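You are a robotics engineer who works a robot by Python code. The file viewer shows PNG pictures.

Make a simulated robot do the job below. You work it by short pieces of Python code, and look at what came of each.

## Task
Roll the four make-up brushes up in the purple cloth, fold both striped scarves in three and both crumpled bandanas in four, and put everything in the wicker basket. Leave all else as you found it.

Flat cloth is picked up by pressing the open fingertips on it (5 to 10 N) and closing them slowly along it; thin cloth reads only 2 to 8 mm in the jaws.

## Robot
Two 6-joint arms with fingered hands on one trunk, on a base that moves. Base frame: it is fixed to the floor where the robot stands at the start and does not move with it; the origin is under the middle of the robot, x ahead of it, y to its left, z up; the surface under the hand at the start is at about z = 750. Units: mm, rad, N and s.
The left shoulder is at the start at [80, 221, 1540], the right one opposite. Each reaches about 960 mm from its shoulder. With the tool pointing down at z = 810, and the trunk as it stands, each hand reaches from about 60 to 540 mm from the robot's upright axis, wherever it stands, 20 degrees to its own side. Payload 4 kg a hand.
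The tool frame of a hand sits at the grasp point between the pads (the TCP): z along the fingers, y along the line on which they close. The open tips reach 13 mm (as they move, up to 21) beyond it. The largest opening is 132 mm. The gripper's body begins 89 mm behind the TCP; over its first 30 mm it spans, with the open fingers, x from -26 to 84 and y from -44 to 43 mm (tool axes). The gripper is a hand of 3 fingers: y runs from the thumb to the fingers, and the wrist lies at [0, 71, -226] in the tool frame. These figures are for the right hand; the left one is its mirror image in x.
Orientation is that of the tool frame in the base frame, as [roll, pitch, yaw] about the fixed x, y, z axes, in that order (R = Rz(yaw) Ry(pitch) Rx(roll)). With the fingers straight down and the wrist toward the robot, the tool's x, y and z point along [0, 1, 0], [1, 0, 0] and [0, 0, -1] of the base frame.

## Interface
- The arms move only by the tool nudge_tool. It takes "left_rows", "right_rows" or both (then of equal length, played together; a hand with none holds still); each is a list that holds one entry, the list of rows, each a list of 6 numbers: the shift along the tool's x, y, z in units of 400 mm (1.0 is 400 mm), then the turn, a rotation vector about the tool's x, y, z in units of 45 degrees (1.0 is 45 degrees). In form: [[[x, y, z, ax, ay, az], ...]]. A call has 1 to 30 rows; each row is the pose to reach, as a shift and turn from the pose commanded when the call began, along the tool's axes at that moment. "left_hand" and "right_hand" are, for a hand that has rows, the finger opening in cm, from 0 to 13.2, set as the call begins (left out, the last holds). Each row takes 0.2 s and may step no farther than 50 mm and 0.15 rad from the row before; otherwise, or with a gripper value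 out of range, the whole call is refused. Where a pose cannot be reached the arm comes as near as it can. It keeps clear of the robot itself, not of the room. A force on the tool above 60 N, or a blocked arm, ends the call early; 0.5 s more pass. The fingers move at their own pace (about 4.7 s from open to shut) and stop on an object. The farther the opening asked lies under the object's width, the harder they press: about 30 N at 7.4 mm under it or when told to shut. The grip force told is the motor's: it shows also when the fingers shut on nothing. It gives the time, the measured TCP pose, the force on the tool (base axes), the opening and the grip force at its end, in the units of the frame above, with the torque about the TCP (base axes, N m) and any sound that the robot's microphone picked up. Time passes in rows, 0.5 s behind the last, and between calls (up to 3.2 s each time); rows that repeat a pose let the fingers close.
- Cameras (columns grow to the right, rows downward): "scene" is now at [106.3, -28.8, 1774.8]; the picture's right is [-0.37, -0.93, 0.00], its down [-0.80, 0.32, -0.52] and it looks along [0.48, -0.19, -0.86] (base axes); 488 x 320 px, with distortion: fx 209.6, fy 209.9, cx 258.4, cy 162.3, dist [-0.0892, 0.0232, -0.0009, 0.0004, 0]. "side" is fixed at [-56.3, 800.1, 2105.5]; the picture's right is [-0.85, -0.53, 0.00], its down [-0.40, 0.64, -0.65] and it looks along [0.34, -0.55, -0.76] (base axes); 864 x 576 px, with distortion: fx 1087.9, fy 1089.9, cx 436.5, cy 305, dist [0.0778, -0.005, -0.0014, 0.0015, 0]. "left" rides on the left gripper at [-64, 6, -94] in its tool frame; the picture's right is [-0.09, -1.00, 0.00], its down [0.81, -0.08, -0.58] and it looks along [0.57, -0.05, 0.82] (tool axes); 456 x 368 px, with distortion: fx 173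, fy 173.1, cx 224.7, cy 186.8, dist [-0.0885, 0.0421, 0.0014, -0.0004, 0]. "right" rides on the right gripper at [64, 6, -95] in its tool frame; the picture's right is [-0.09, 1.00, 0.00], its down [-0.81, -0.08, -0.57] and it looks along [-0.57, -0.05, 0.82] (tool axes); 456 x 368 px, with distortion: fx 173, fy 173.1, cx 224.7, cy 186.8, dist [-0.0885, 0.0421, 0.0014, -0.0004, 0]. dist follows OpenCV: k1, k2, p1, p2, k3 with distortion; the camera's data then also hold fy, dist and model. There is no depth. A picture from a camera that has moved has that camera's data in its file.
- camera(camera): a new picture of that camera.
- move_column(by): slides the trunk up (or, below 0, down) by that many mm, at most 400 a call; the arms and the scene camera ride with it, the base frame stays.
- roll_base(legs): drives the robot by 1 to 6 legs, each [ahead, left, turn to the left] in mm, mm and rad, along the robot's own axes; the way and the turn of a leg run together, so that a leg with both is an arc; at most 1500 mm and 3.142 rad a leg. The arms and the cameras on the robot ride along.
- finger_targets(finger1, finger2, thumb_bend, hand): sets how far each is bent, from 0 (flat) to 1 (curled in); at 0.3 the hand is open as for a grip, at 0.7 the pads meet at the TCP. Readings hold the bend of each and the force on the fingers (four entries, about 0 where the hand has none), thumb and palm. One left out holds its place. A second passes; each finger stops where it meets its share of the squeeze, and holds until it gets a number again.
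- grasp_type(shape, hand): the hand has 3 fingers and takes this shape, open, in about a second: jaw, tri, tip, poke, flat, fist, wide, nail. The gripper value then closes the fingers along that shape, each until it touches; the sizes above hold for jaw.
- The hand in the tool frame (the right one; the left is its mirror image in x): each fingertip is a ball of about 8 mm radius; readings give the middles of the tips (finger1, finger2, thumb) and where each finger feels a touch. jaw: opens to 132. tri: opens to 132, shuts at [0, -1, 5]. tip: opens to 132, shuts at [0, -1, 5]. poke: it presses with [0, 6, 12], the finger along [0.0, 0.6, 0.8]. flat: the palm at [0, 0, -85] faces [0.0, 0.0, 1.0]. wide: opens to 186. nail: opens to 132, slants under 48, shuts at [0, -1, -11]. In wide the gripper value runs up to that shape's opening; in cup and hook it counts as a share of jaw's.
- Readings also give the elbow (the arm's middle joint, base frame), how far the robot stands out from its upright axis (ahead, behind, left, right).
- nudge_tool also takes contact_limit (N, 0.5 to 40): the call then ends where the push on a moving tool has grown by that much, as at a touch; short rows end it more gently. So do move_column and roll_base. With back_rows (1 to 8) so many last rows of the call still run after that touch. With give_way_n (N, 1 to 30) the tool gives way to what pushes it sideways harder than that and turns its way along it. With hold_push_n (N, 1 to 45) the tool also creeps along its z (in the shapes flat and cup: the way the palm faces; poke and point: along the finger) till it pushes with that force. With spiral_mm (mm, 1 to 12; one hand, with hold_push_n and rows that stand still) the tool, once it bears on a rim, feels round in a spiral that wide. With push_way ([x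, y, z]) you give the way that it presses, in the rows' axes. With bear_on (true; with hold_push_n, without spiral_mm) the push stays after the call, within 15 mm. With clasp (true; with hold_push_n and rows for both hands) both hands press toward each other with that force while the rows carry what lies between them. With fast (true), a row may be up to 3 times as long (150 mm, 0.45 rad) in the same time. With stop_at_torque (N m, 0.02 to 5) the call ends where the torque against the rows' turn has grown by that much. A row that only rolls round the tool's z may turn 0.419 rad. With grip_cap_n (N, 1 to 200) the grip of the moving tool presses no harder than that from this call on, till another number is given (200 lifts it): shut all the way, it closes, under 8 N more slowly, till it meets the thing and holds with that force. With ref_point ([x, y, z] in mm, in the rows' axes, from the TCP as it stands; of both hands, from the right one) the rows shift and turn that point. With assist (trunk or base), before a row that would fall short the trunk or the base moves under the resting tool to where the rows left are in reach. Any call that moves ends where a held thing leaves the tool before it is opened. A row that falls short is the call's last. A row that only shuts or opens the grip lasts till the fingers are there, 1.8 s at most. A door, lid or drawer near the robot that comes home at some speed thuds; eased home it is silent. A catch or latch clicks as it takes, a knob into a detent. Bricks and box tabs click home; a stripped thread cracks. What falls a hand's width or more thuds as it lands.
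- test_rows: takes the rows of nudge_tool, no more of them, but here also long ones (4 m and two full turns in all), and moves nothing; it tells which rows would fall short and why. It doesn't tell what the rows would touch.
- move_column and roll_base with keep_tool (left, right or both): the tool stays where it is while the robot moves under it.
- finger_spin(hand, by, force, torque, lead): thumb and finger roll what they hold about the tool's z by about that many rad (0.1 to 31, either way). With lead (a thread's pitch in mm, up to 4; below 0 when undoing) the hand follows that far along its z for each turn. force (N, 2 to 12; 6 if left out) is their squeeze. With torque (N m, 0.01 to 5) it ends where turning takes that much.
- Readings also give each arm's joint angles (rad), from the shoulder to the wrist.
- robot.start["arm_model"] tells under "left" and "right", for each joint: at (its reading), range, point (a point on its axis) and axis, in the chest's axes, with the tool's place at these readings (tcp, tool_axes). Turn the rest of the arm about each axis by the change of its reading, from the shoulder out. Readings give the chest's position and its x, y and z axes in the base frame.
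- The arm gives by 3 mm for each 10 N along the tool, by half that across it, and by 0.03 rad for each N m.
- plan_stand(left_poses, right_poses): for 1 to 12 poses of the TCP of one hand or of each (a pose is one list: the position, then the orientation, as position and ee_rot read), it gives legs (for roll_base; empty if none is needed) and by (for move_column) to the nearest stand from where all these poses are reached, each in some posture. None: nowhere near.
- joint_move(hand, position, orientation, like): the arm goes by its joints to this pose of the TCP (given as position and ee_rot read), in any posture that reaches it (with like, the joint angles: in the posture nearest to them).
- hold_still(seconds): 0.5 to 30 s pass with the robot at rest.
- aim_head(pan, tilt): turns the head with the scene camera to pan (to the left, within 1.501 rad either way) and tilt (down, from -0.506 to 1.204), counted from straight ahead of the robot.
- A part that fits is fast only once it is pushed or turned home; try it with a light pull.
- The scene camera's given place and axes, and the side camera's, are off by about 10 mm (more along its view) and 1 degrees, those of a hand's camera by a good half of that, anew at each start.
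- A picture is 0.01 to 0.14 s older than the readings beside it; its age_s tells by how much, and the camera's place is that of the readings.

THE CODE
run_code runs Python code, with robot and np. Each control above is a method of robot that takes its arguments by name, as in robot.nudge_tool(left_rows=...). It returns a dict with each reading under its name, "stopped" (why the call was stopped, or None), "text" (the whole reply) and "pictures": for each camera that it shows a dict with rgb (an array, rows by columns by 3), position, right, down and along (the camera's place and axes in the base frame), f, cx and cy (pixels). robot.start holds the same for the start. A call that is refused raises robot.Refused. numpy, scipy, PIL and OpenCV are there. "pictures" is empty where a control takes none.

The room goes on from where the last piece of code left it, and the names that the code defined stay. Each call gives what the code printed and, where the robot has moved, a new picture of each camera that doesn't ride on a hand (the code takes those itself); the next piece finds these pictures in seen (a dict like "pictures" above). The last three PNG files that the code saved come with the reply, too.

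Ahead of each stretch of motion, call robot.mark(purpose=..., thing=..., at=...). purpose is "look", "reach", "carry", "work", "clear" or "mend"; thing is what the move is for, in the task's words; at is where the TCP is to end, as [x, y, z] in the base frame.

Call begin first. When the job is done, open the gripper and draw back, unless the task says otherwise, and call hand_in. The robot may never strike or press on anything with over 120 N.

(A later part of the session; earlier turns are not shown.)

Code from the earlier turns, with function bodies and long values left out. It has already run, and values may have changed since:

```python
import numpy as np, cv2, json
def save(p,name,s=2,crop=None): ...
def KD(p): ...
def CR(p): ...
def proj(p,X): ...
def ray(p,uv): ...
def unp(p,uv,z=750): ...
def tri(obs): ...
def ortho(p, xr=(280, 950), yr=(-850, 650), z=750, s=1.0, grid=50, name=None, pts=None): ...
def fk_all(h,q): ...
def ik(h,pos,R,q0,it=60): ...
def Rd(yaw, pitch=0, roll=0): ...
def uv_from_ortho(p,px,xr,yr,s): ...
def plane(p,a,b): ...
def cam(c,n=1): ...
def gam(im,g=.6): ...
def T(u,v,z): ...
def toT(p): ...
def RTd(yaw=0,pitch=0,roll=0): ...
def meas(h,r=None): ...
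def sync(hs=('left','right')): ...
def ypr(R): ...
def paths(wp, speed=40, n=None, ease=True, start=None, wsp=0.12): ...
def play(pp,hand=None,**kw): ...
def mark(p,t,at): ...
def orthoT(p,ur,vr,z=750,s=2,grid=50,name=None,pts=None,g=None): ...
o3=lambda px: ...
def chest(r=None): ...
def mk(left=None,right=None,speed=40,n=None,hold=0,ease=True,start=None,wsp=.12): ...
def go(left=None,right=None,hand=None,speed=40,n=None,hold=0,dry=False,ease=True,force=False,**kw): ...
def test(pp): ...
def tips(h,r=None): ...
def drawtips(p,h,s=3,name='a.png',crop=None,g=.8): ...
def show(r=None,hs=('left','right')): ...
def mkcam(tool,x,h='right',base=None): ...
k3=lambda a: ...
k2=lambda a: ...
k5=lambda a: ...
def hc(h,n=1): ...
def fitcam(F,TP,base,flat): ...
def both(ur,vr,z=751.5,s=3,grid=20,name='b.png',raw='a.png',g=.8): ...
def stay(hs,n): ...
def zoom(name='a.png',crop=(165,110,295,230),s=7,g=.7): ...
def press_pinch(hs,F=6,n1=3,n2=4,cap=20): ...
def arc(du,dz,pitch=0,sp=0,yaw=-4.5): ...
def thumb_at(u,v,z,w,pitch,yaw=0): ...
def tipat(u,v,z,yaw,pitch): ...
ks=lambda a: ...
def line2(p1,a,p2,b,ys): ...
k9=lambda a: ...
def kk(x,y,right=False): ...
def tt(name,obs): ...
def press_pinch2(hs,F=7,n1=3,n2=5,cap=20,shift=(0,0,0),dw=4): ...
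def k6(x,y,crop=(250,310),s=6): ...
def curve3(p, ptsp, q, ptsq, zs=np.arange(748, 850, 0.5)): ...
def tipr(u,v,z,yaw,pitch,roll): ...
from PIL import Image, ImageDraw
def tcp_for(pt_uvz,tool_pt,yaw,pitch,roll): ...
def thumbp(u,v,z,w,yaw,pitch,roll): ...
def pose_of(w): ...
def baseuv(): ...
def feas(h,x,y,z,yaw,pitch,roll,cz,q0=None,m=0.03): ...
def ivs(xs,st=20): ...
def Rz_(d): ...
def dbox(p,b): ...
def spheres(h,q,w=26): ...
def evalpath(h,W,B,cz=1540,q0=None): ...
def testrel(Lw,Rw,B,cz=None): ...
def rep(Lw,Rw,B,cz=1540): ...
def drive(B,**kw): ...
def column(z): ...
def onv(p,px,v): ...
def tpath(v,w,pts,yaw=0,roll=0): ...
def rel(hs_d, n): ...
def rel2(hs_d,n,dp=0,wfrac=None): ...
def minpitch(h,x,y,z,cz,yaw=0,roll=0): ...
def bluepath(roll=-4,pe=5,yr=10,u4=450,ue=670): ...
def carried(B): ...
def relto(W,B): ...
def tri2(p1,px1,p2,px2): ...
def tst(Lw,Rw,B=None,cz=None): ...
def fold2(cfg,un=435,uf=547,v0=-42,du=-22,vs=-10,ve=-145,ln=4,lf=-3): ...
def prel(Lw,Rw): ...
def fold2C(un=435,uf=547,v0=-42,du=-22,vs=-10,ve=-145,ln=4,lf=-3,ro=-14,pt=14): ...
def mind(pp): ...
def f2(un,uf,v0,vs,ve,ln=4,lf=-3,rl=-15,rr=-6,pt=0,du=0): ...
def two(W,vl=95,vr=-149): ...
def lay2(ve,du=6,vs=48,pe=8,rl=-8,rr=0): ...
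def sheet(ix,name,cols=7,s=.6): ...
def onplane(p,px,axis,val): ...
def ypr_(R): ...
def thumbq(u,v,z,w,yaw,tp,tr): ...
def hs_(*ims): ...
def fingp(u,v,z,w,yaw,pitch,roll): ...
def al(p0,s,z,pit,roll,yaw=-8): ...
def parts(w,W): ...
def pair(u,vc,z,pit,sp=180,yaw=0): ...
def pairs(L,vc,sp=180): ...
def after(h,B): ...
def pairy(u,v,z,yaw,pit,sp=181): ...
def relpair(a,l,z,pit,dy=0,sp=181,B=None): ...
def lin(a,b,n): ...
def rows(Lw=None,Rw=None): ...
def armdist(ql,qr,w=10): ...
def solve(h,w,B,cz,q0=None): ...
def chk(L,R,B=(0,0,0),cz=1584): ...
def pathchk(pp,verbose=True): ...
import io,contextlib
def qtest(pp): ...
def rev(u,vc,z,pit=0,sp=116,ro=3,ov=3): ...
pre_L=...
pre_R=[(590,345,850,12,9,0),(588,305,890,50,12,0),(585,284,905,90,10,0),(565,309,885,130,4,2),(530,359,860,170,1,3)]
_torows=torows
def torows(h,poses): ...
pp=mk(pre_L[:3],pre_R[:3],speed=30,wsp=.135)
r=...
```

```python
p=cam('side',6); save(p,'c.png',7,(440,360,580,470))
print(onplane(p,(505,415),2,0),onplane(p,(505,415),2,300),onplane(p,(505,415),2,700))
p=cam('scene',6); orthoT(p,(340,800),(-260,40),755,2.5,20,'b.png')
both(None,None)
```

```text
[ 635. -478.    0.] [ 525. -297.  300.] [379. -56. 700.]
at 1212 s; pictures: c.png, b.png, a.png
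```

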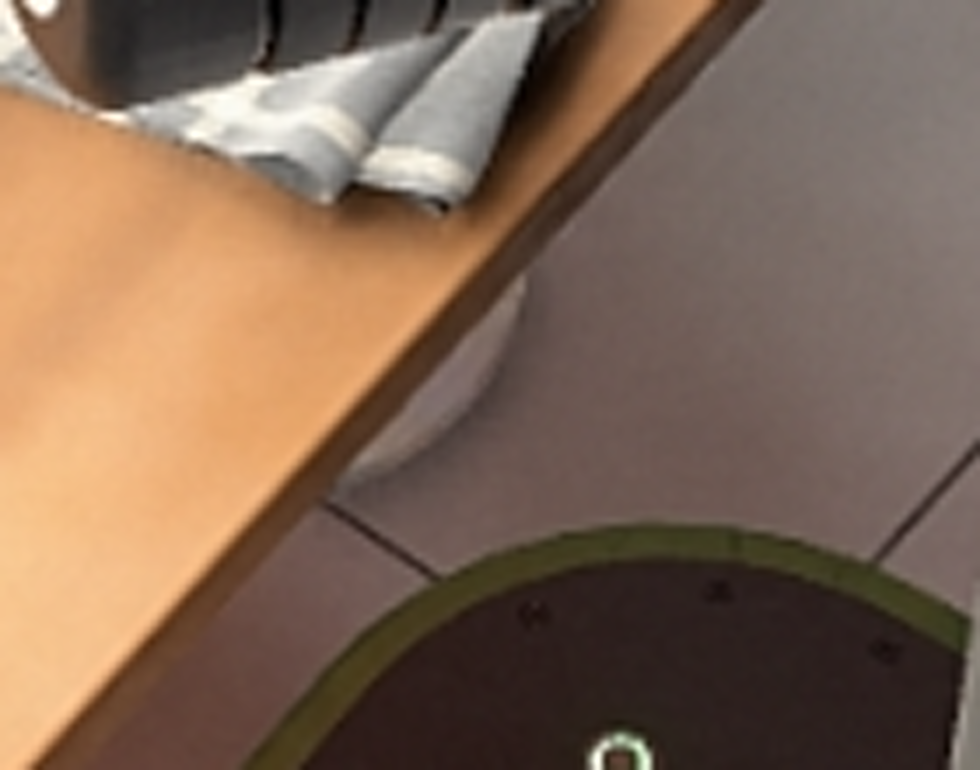

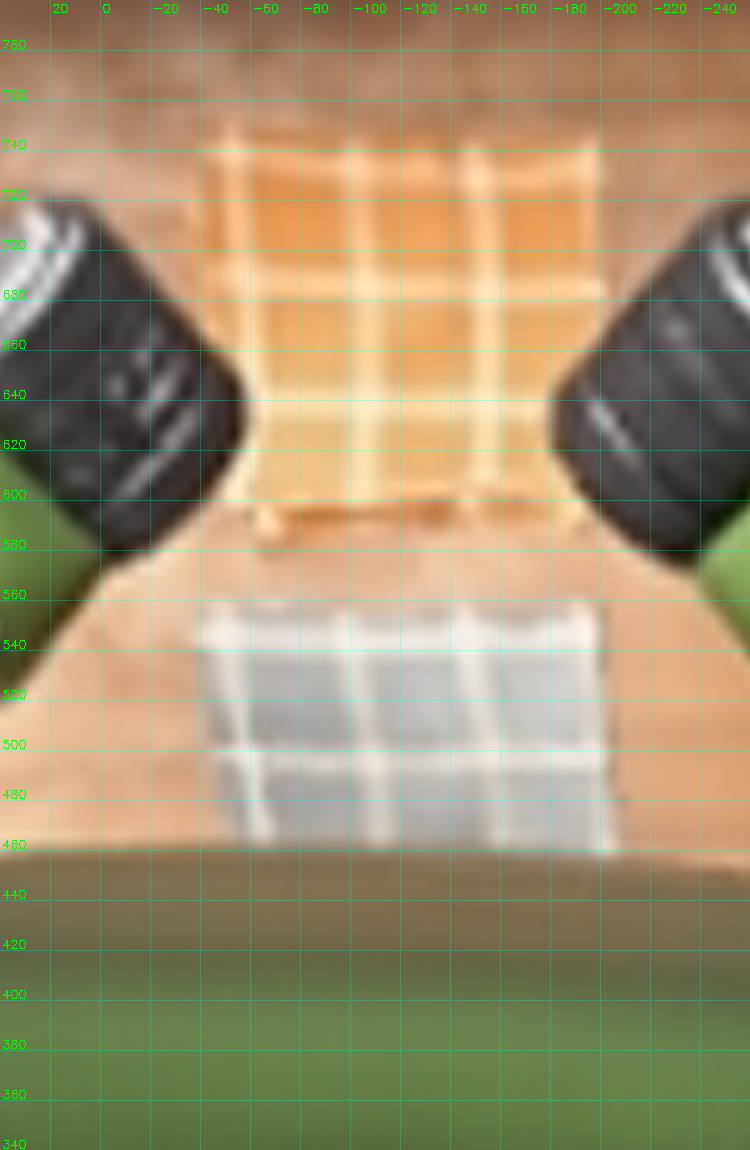

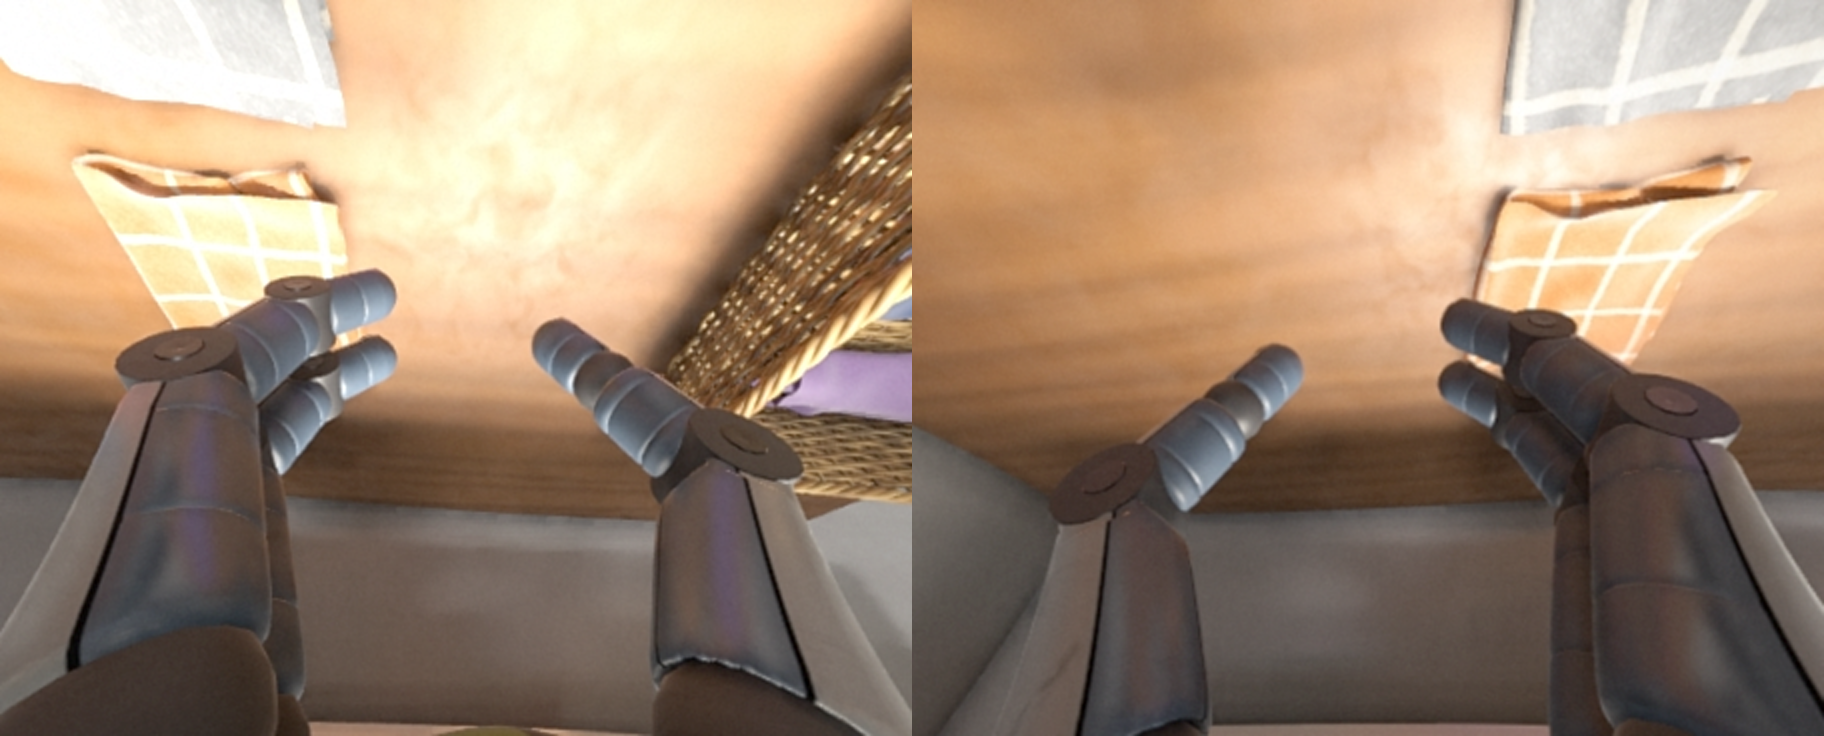

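```python
p0=robot.start['pictures']['side']; p=cam('side',6)
a=np.hstack([cv2.resize(gam(q['rgb'],.7)[330:530,400:640],None,fx=3,fy=3,interpolation=cv2.INTER_CUBIC) for q in (p0,p)])
Image.fromarray(a).save('c.png')
Image.fromarray(p0['rgb']).save('a.png')
```

```text
at 1212 s; pictures: c.png, a.png
```

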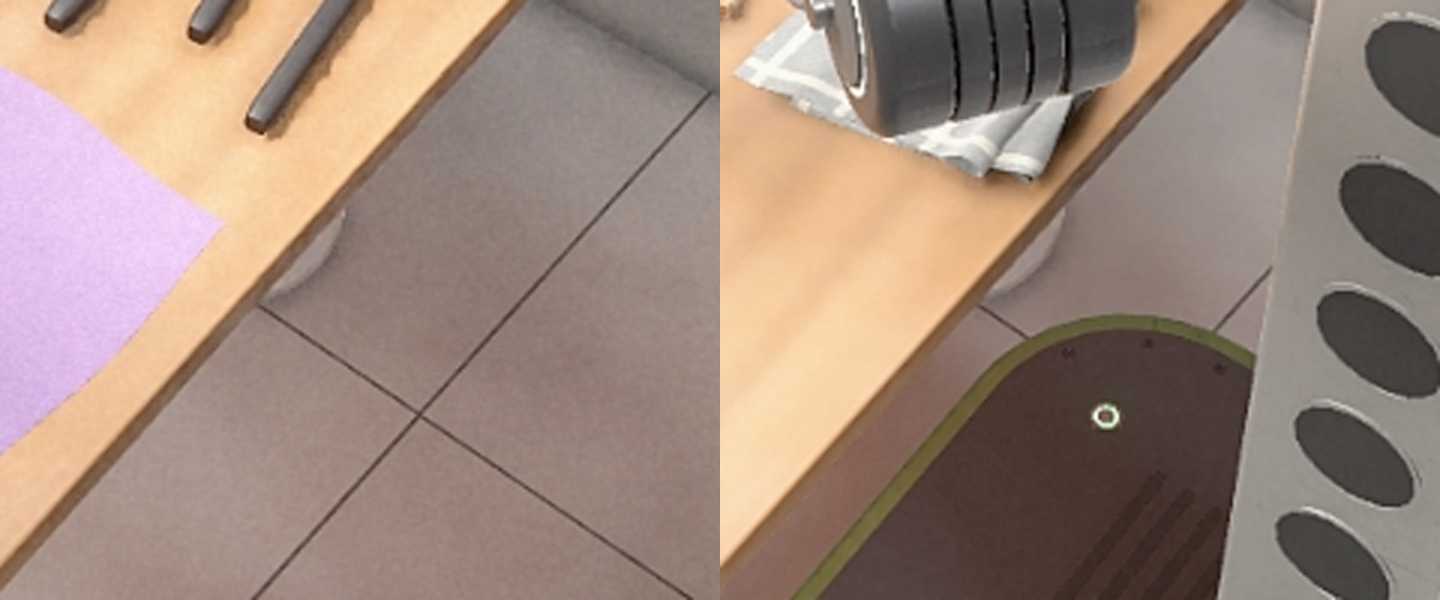

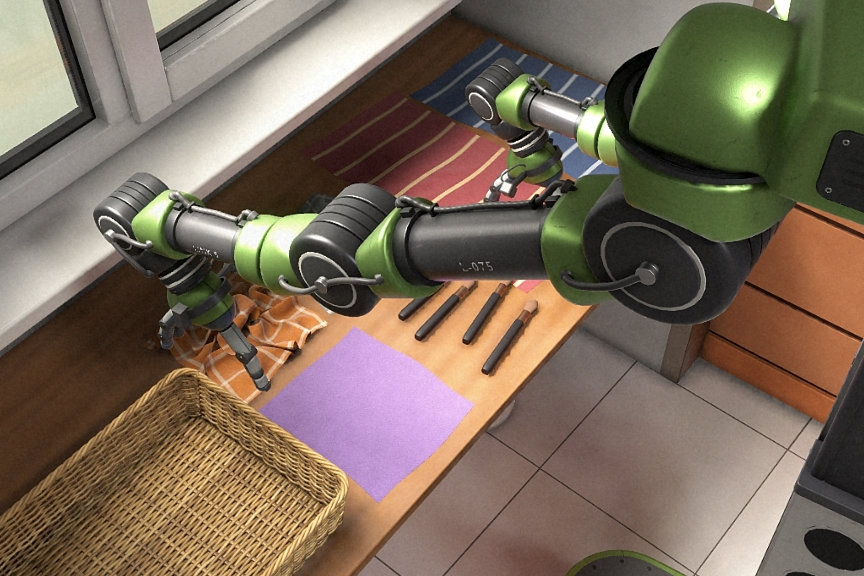

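```python
def rev(u,vc,z,pit=0,sp=114,ro=2.5,ov=3):
    return (u,vc+sp/2,z,-180-ov,pit,-ro),(u,vc-sp/2,z,180+ov,pit,ro)
vc=-110
e=rev(508,vc,800)
Lw=[(560,vc+133,882,-130,5,-2),(525,vc+80,838,-170,1,-2.5),e[0]]
Rw=[(560,vc-133,882,130,5,2),(525,vc-80,838,170,1,2.5),e[1]]
pp=mk(Lw,Rw,speed=30,wsp=.135); r=test(pp); pathchk(pp)
print(tst([rev(508,vc,760)[0]],[rev(508,vc,760)[1]]) if False else chk(*rev(508,vc,760),B=(277,-109,0.3)), chk(*rev(698,vc,760),B=(277,-109,0.3)))
if 'every row' in r['text']:
    play(pp); show(); print(toT(tips('left')).round(1),toT(tips('right')).round(1))
    both((370,600),((-150,0),(-220,-70)),z=757,s=4,g=1.1)
```

```text
test 14 rows: ['every row is in reach']
ok 1 mg 0.32 d [51, 52, 52, 51, 50, 49, 50, 48, 45, 40, 34, 28, 21, 17] q5min 0.8
11 mg 0.80 0.81 d 17 wr-wr qL [-1.1 -0.3  1.3 -0.9 -0.7 -1.5] qR [-1.1 -0.3  1.3 -0.9 -0.7 -1.5] 01 mg 0.00 0.89 d 180 el-sh qL [-0.9  2.2  0.  -1.  -1.5  3. ] qR [-0.5  0.   0.9 -0.7 -0.4 -2.1]
t 1215.1 stop  base [ 277. -109.] 0.3 chest z 1583.5
  left uvz [508.  -54.1 800.3] ypr [ 1.771e+02  1.000e-01 -2.500e+00] F [-0.1 -0.2  0.1] w 43.5 g 0.1 ff [0.0, 0.1, 0.0, 0.1, 0.0, 0.1] q [-1.09 -0.4   1.47 -0.83 -0.82 -1.59]
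  right uvz [ 507.8 -168.7  799.9] ypr [-177.2    0.3    2.4] F [-0.9  0.   0.3] w 44.1 g 0.1 ff [0.0, 0.0, 0.0, 0.1, 0.0, 0.0] q [-1.08 -0.4   1.47 -0.83 -0.82 -1.58]
  extra {'stops so far': 1}
[[478.4 -40.6 794.1]
 [477.5 -64.3 795.6]
 [538.9 -56.3 796.6]] [[ 478.4 -182.1  794.7]
 [ 477.  -158.3  794.5]
 [ 539.4 -167.6  796.2]]
at 1215 s; pictures: scene, side, a.png, b.png
```

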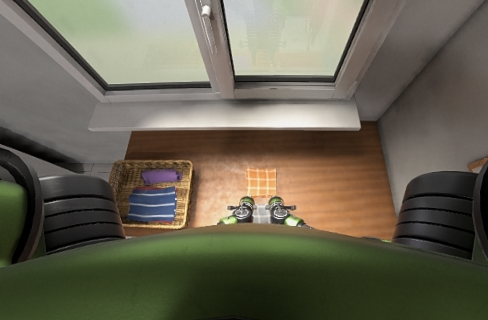

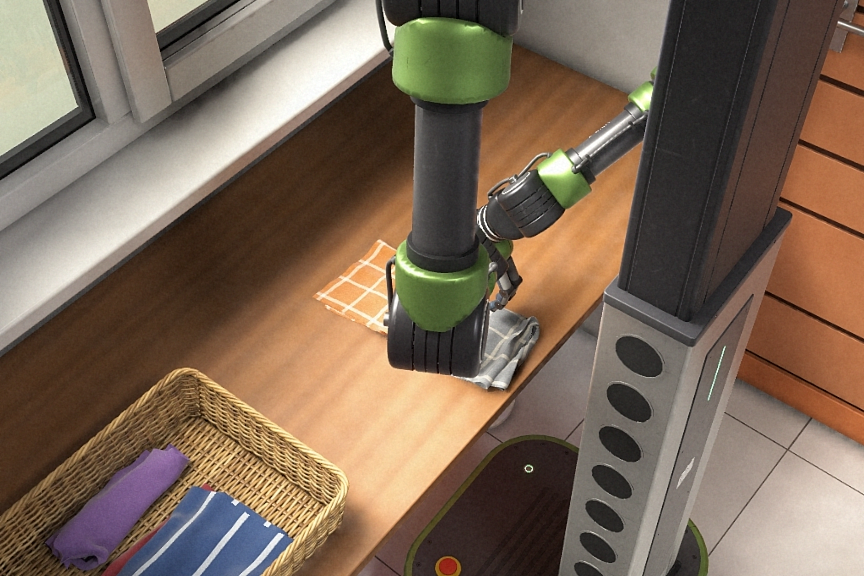

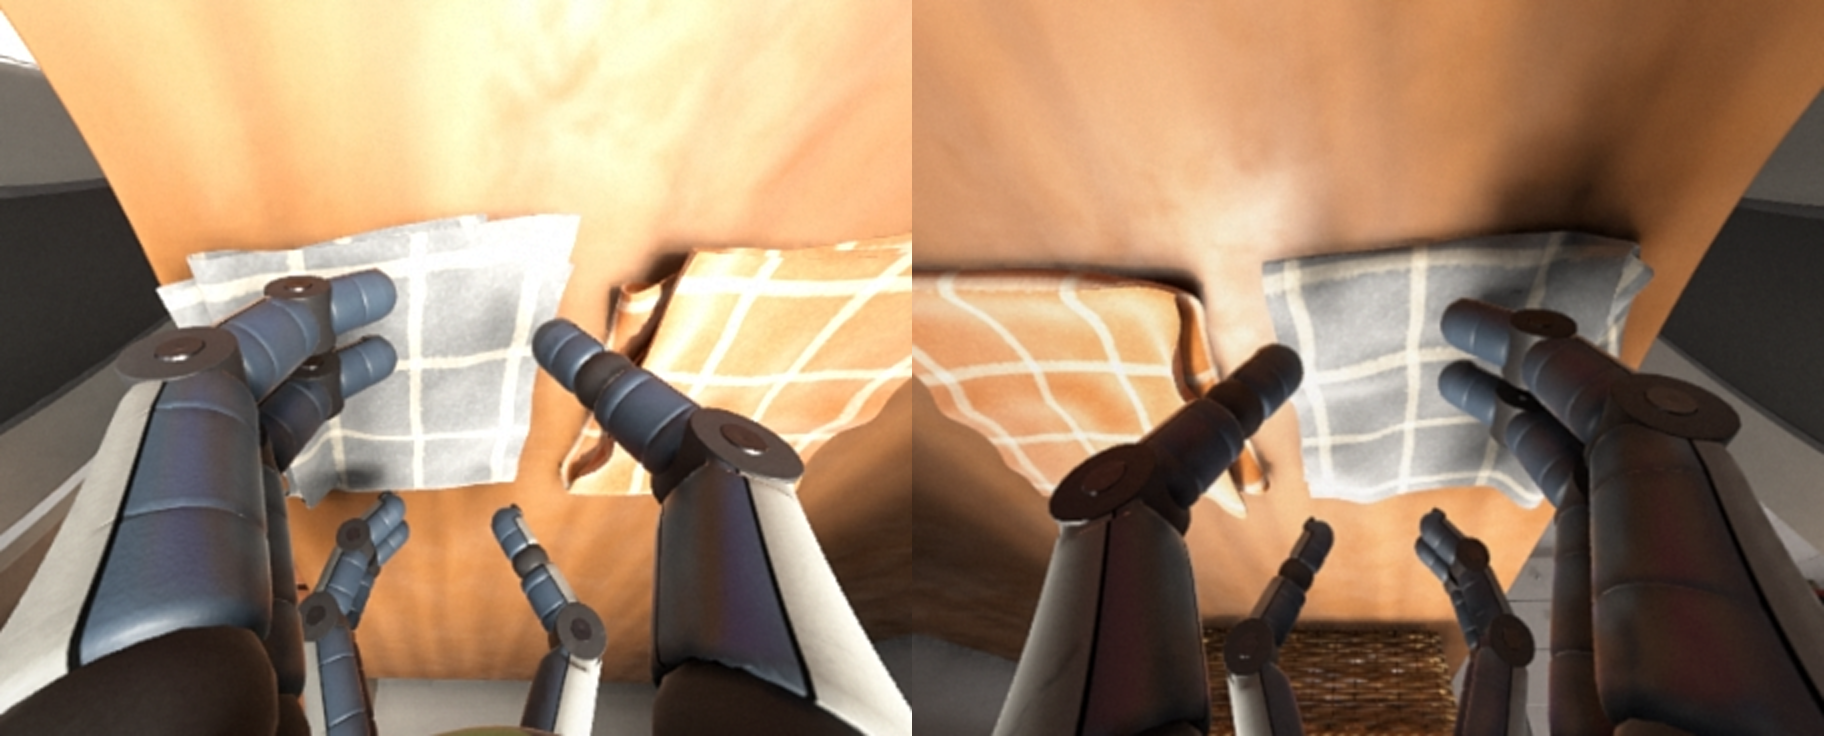

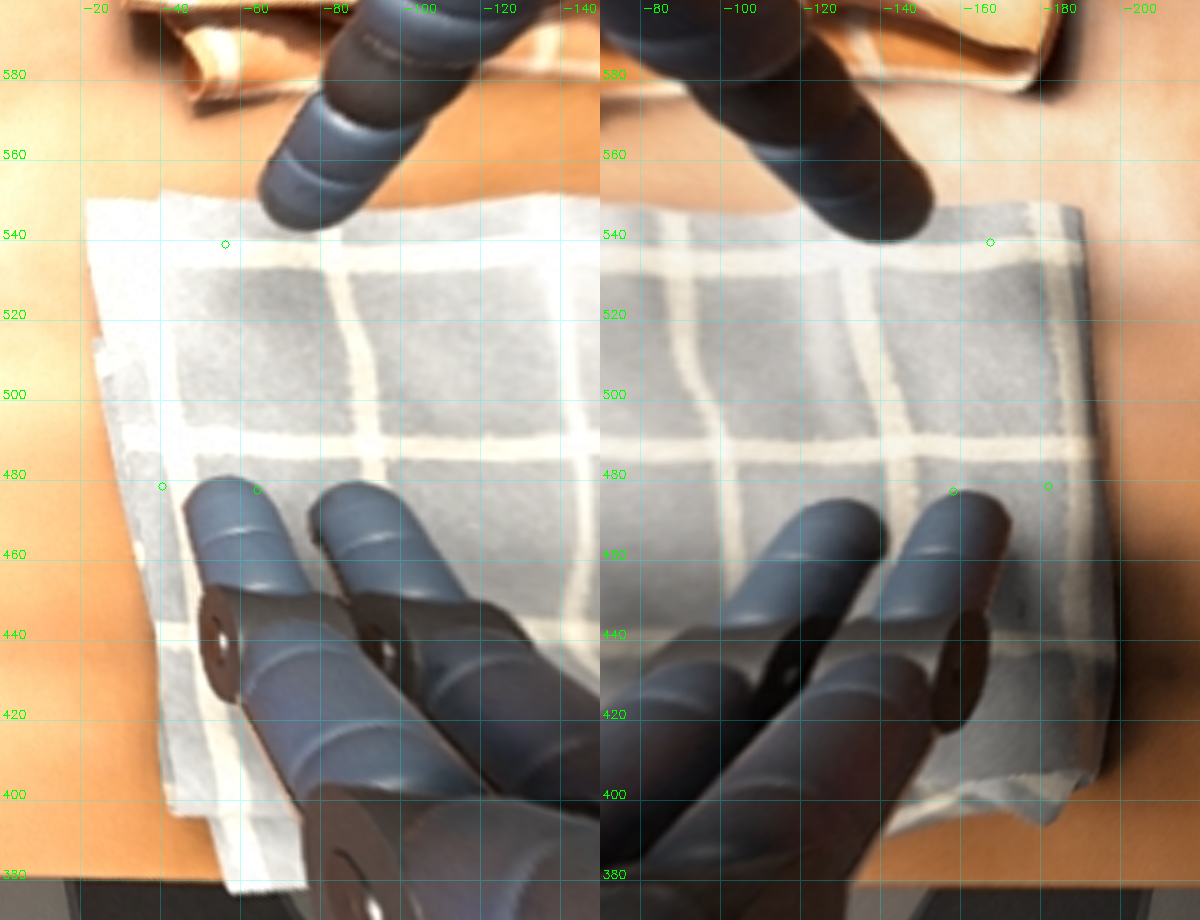

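```python
l=hc('left',6); r_=hc('right',6)
def enh(rgb,lo,hi): return (np.clip((rgb.astype(float)-lo)/(hi-lo),0,1)*255).astype(np.uint8)
a=cv2.resize(enh(l['rgb'],150,255)[95:260,65:310],None,fx=6,fy=6,interpolation=cv2.INTER_CUBIC); Image.fromarray(a).save('a.png')
a=cv2.resize(enh(r_['rgb'],40,255)[105:265,150:380],None,fx=6,fy=6,interpolation=cv2.INTER_CUBIC); Image.fromarray(a).save('b.png')
```

```text
at 1215 s; pictures: a.png, b.png
```

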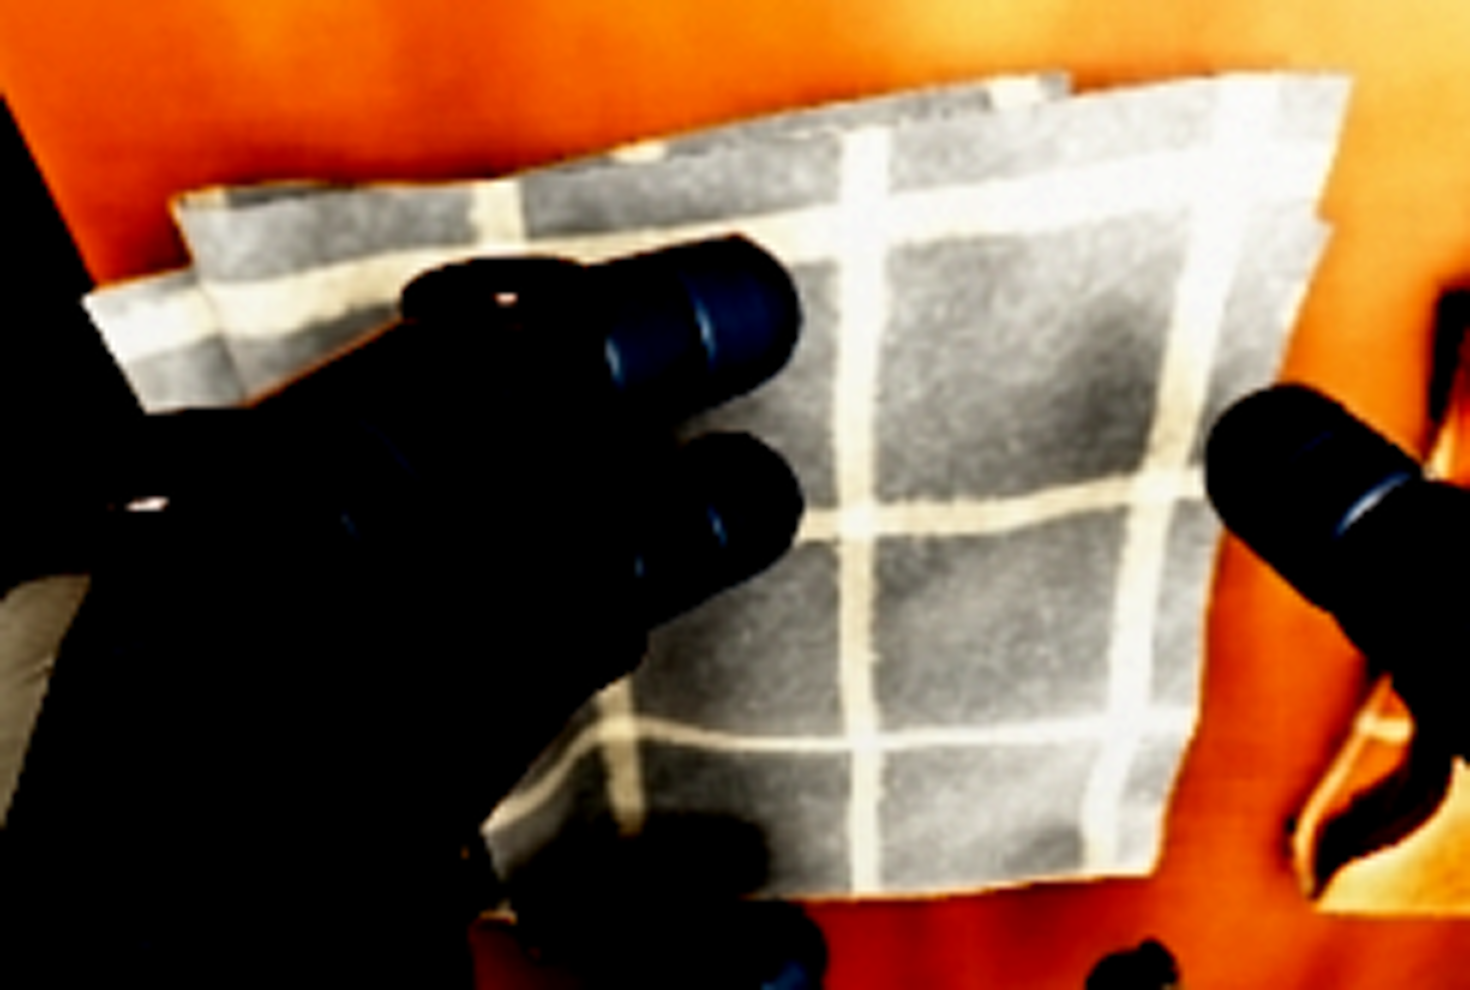

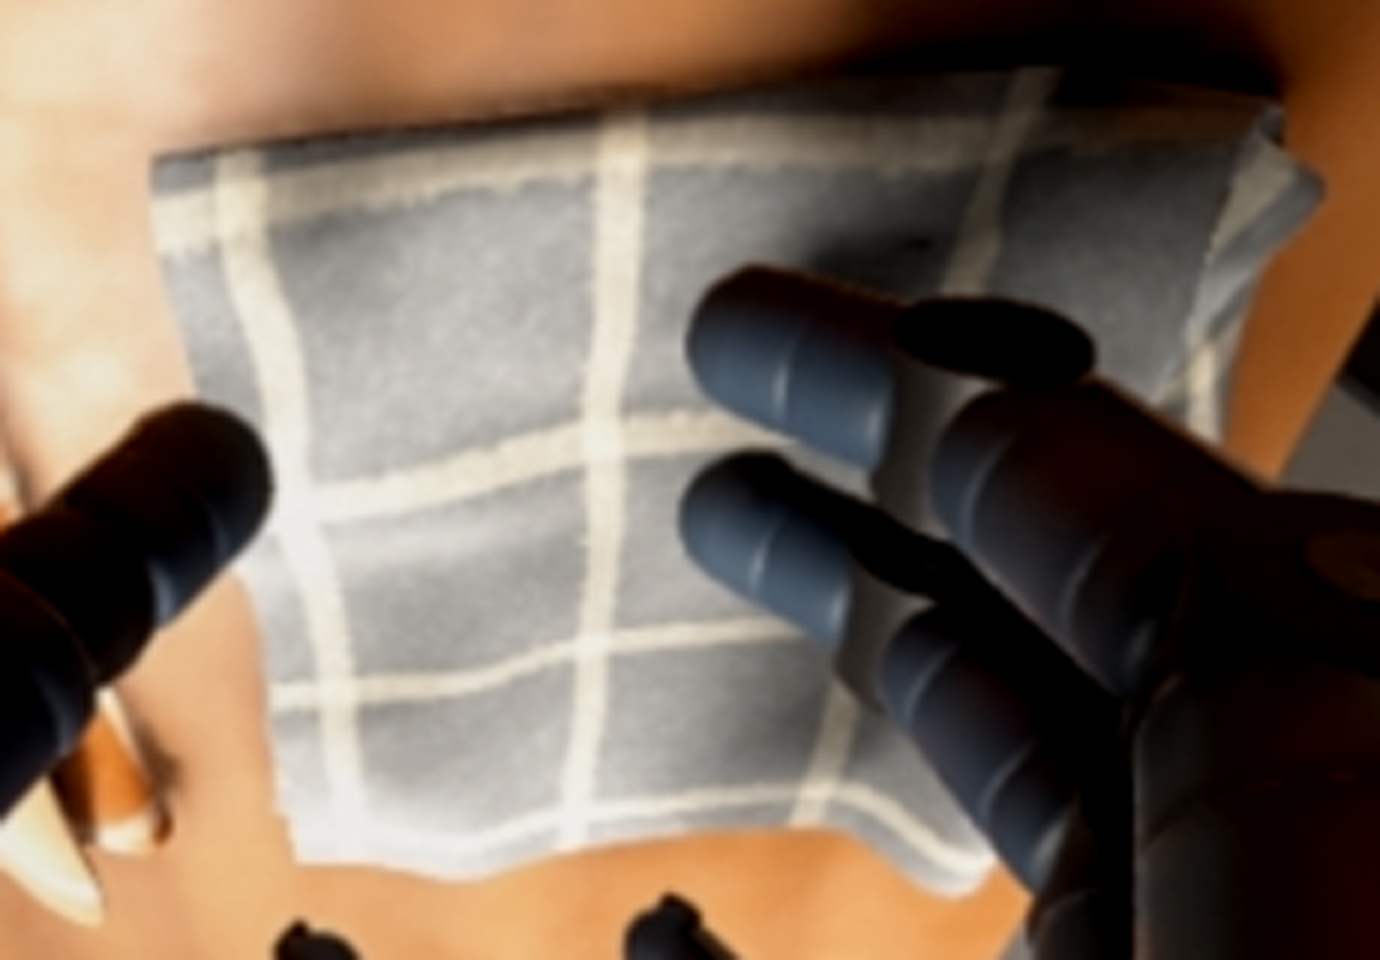

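```python
Lw=[(500.5,-57,773,-182,0,-3.2)];Rw=[(502.5,-166,773,182,0,3.2)]
pp=mk(Lw,Rw,n=3); r=test(pp); pathchk(pp)
if 'every row' in r['text']:
    play(pp); show(); print(toT(tips('left')).round(1),toT(tips('right')).round(1))
    press_pinch(['left','right'],F=8,n1=4,n2=9)
    both(None,None,g=1.1)
```

```text
test 3 rows: ['every row is in reach']
ok 1 mg 0.76 d [17, 16, 15] q5min 0.77
t 1216.3 stop  base [ 277. -109.] 0.3 chest z 1583.5
  left uvz [500.1 -58.9 773.2] ypr [ 1.779e+02  1.000e-01 -3.000e+00] F [-0.3 -0.4 -0.2] w 43.5 g 0.0 ff [0.0, 0.0, 0.0, 0.1, 0.1, 0.0] q [-1.14 -0.35  1.34 -0.88 -0.8  -1.44]
  right uvz [ 502.5 -167.7  773.2] ypr [-177.7   -0.2    3.1] F [-0.4 -0.6  0.5] w 44.1 g 0.0 ff [0.0, 0.0, 0.1, 0.0, 0.1, 0.0] q [-1.1  -0.36  1.35 -0.88 -0.78 -1.47]
  extra {'stops so far': 1}
[[470.3 -45.9 766.9]
 [469.7 -69.5 768.6]
 [531.1 -60.6 769.5]] [[ 473.  -180.8  768.1]
 [ 471.9 -157.   768.2]
 [ 534.1 -166.9  769.2]]
t 1222.3 stop  base [ 277. -109.] 0.3 chest z 1583.5
  left uvz [499.9 -59.5 766.7] ypr [ 1.78e+02  1.00e-01 -3.10e+00] F [-2.1 -0.6  8.7] w 1.9 g 20.0 ff [0.1, 0.0, 0.1, 0.0, 0.0, 0.0] q [-1.14 -0.34  1.3  -0.9  -0.79 -1.42]
  right uvz [ 502.6 -165.4  765. ] ypr [-1.777e+02  1.000e-01  3.300e+00] F [-2.4 -0.3  8. ] w 8.2 g 20.4 ff [0.1, 0.1, 0.1, 0.1, 0.0, 0.1] q [-1.1  -0.34  1.3  -0.91 -0.76 -1.43]
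  extra {'left_mean force': [-1.44, -0.05, 7.66], 'right_mean force': [-2.13, 0.21, 7.32], 'stops so far': 1}
at 1222 s; pictures: scene, side, a.png
```

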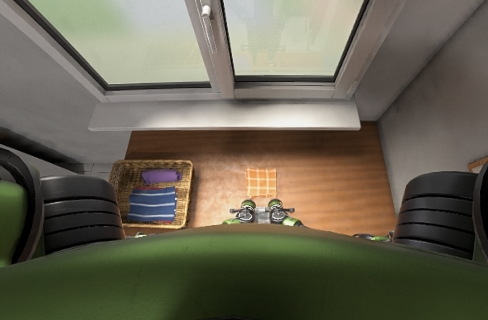

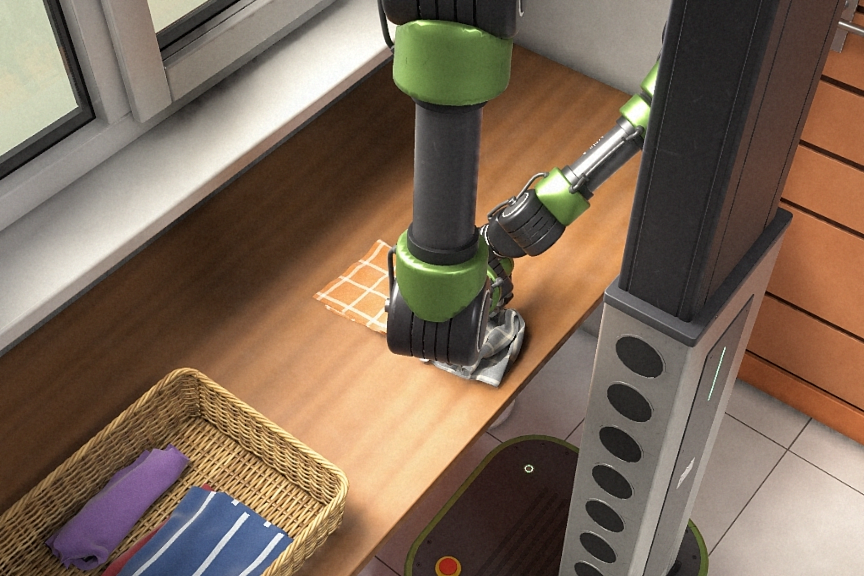

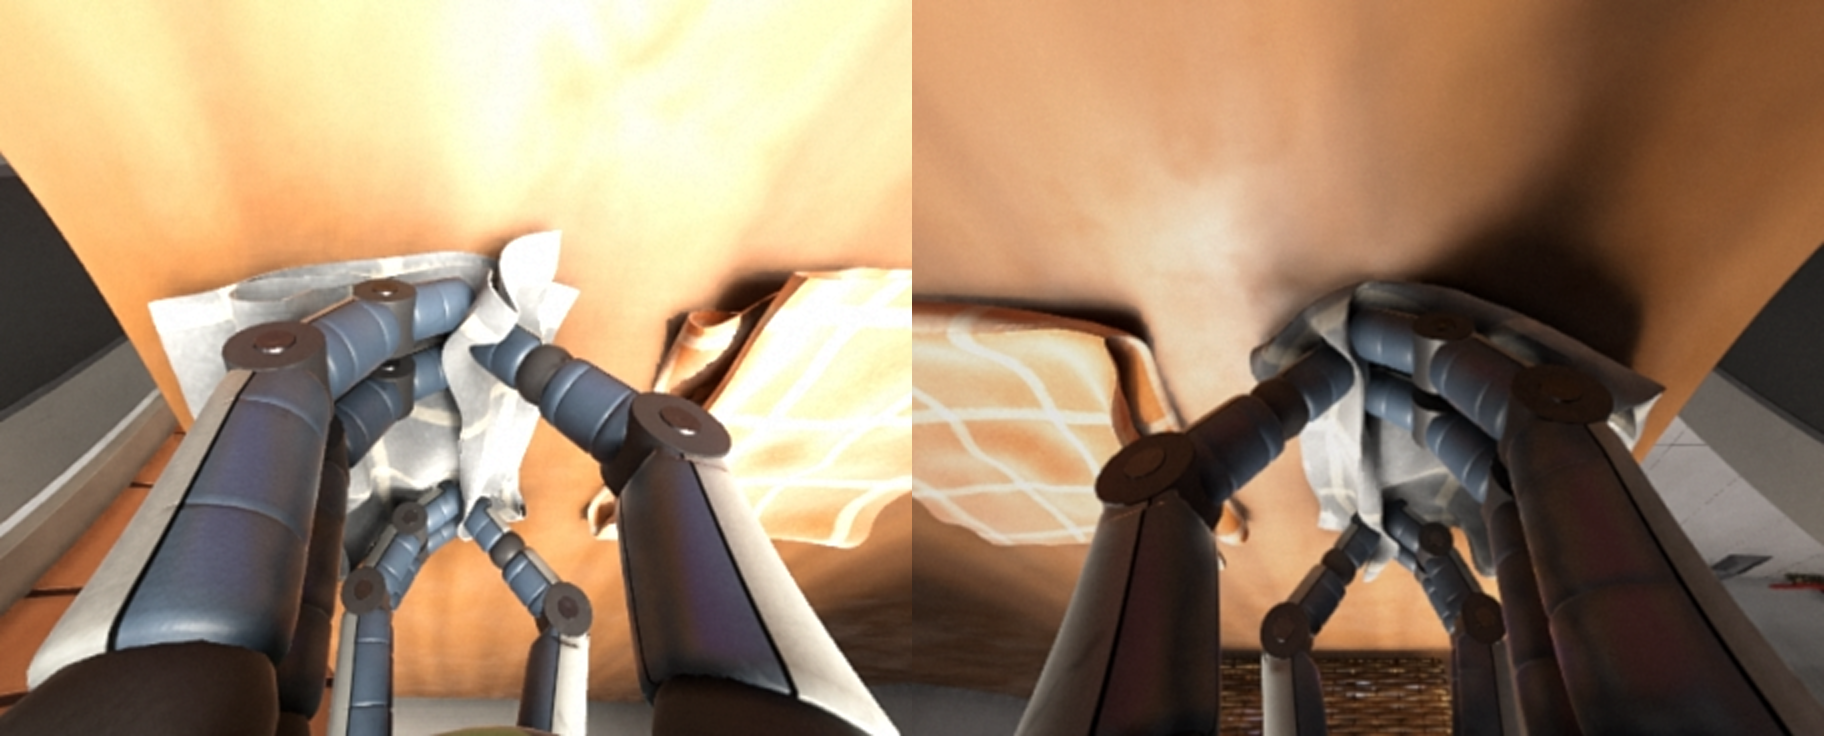

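```python
l=hc('left',6); r_=hc('right',6)
for nm,px in [('lower tube',(75,152)),('upper tube',(115,146)),('top corner',(280,116)),('bottom corner',(289,145))]: print(nm,onplane(l,px,2,755),onplane(l,px,2,765))
a=cv2.resize(enh(l['rgb'],130,255)[95:290,55:320],None,fx=5,fy=5,interpolation=cv2.INTER_CUBIC); Image.fromarray(a).save('a.png')
a=cv2.resize(gam(r_['rgb'],.6)[115:310,150:400],None,fx=5,fy=5,interpolation=cv2.INTER_CUBIC); Image.fromarray(a).save('b.png')
p=cam('side',6); save(p,'c.png',7,(410,290,560,400))
```

```text
lower tube [394. -56. 755.] [403. -50. 765.]
upper tube [423. -50. 755.] [430. -45. 765.]
top corner [526. -25. 755.] [522. -22. 765.]
bottom corner [536. -43. 755.] [532. -38. 765.]
at 1222 s; pictures: a.png, b.png, c.png
```

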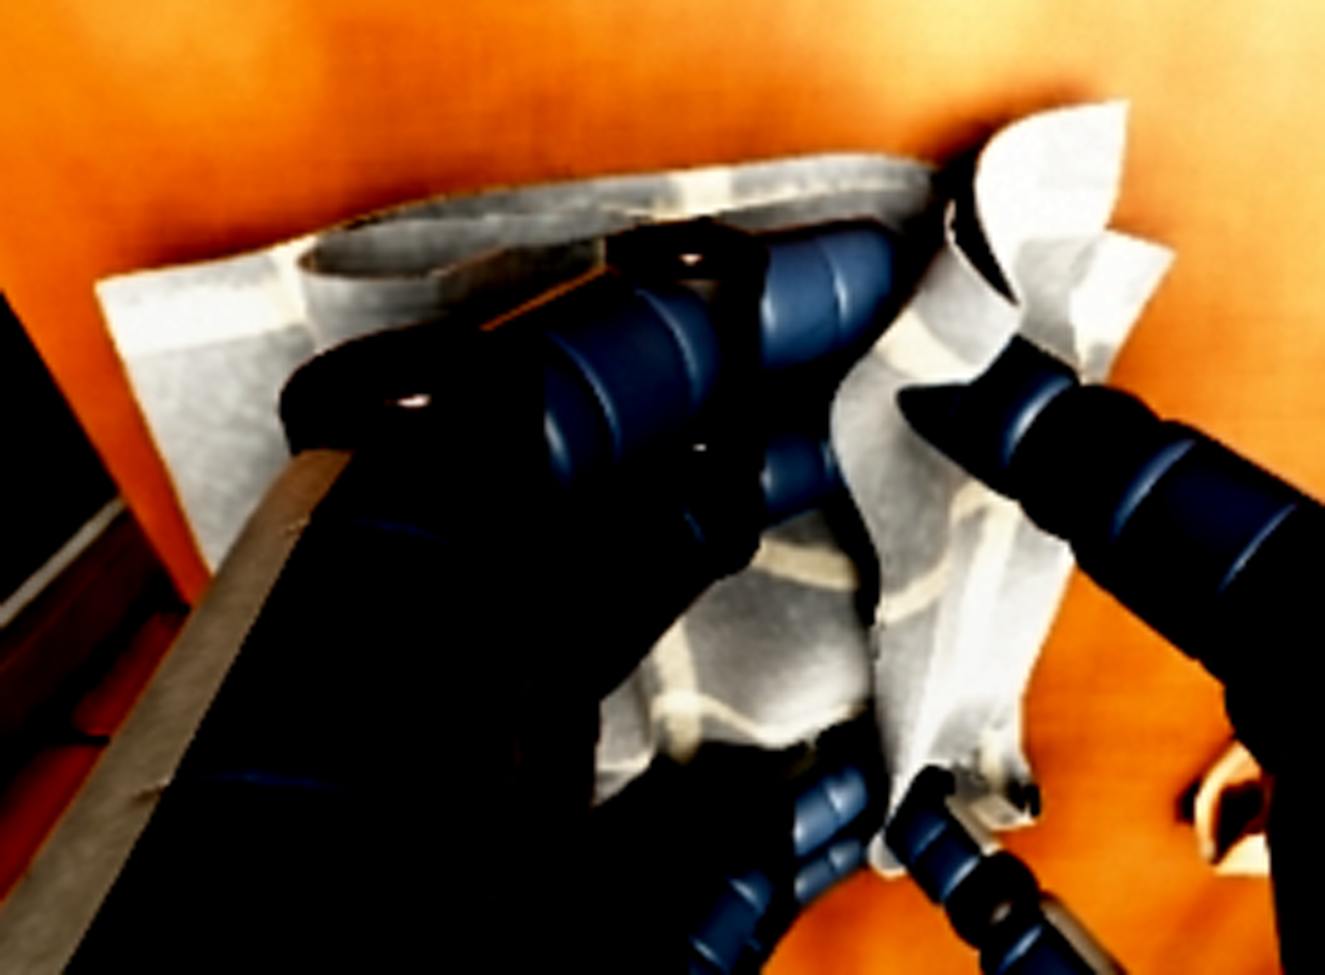

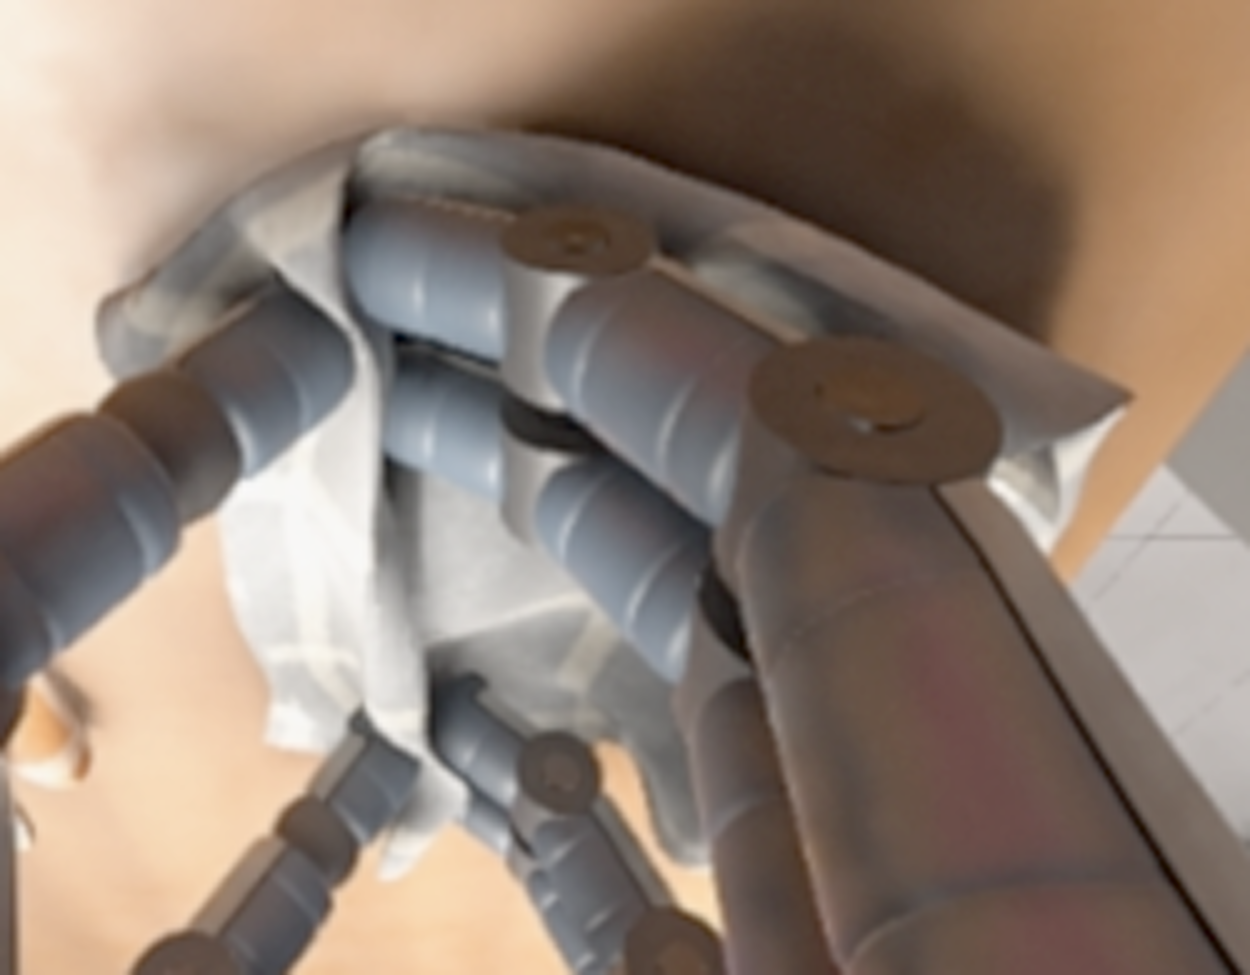

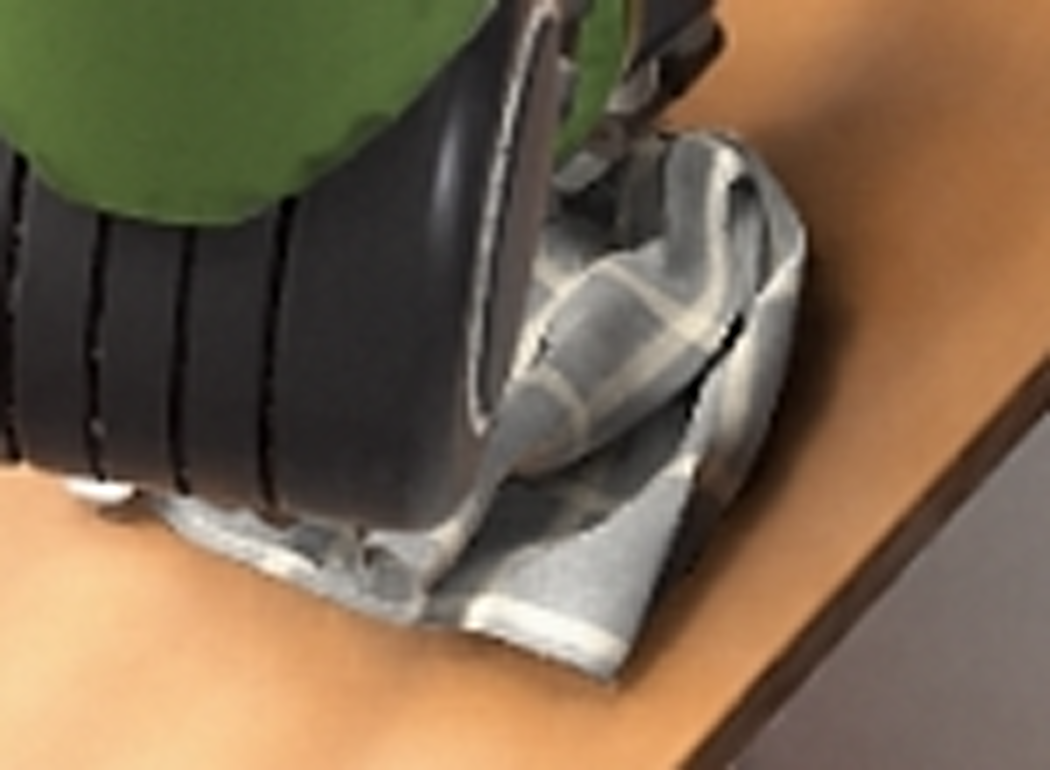

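```python
mark('carry','grey bandana',(580,535,790))
def revg(u,vc,z,pit=0,sp=108,ro=3.2,ov=2,du=2.3):
    return (u-du/2,vc+sp/2,z,-180-ov,pit,-ro),(u+du/2,vc-sp/2,z,180+ov,pit,ro)
W=[revg(501,-112,780,0),revg(494,-112,808,3)]
pp=mk([w[0] for w in W],[w[1] for w in W],n=4); r=test(pp); pathchk(pp)
if 'every row' in r['text']:
    play(pp); show()
    both(None,None,g=1.1)
    p=cam('side',6); save(p,'c.png',6,(400,270,570,410))
```

```text
test 4 rows: ['every row is in reach']
ok 1 mg 0.65 d [13, 14, 14, 14] q5min 0.76
t 1223.6 stop  base [ 277. -109.] 0.3 chest z 1583.5
  left uvz [494.  -58.  808.4] ypr [177.8   2.8  -3.3] F [-0.2 -2.6 -0.5] w 1.5 g 19.5 ff [0.1, 0.0, 0.0, 0.0, 0.1, 0.1] q [-1.23 -0.42  1.5  -0.88 -0.92 -1.43]
  right uvz [ 495.3 -166.6  808.5] ypr [-178.1    2.7    3.4] F [-0.8  2.6 -0.2] w 6.1 g 20.2 ff [0.0, 0.0, 0.0, 0.0, 0.0, 0.0] q [-1.2  -0.44  1.5  -0.89 -0.91 -1.44]
  extra {'stops so far': 1}
at 1224 s; pictures: scene, side, a.png, c.png
```

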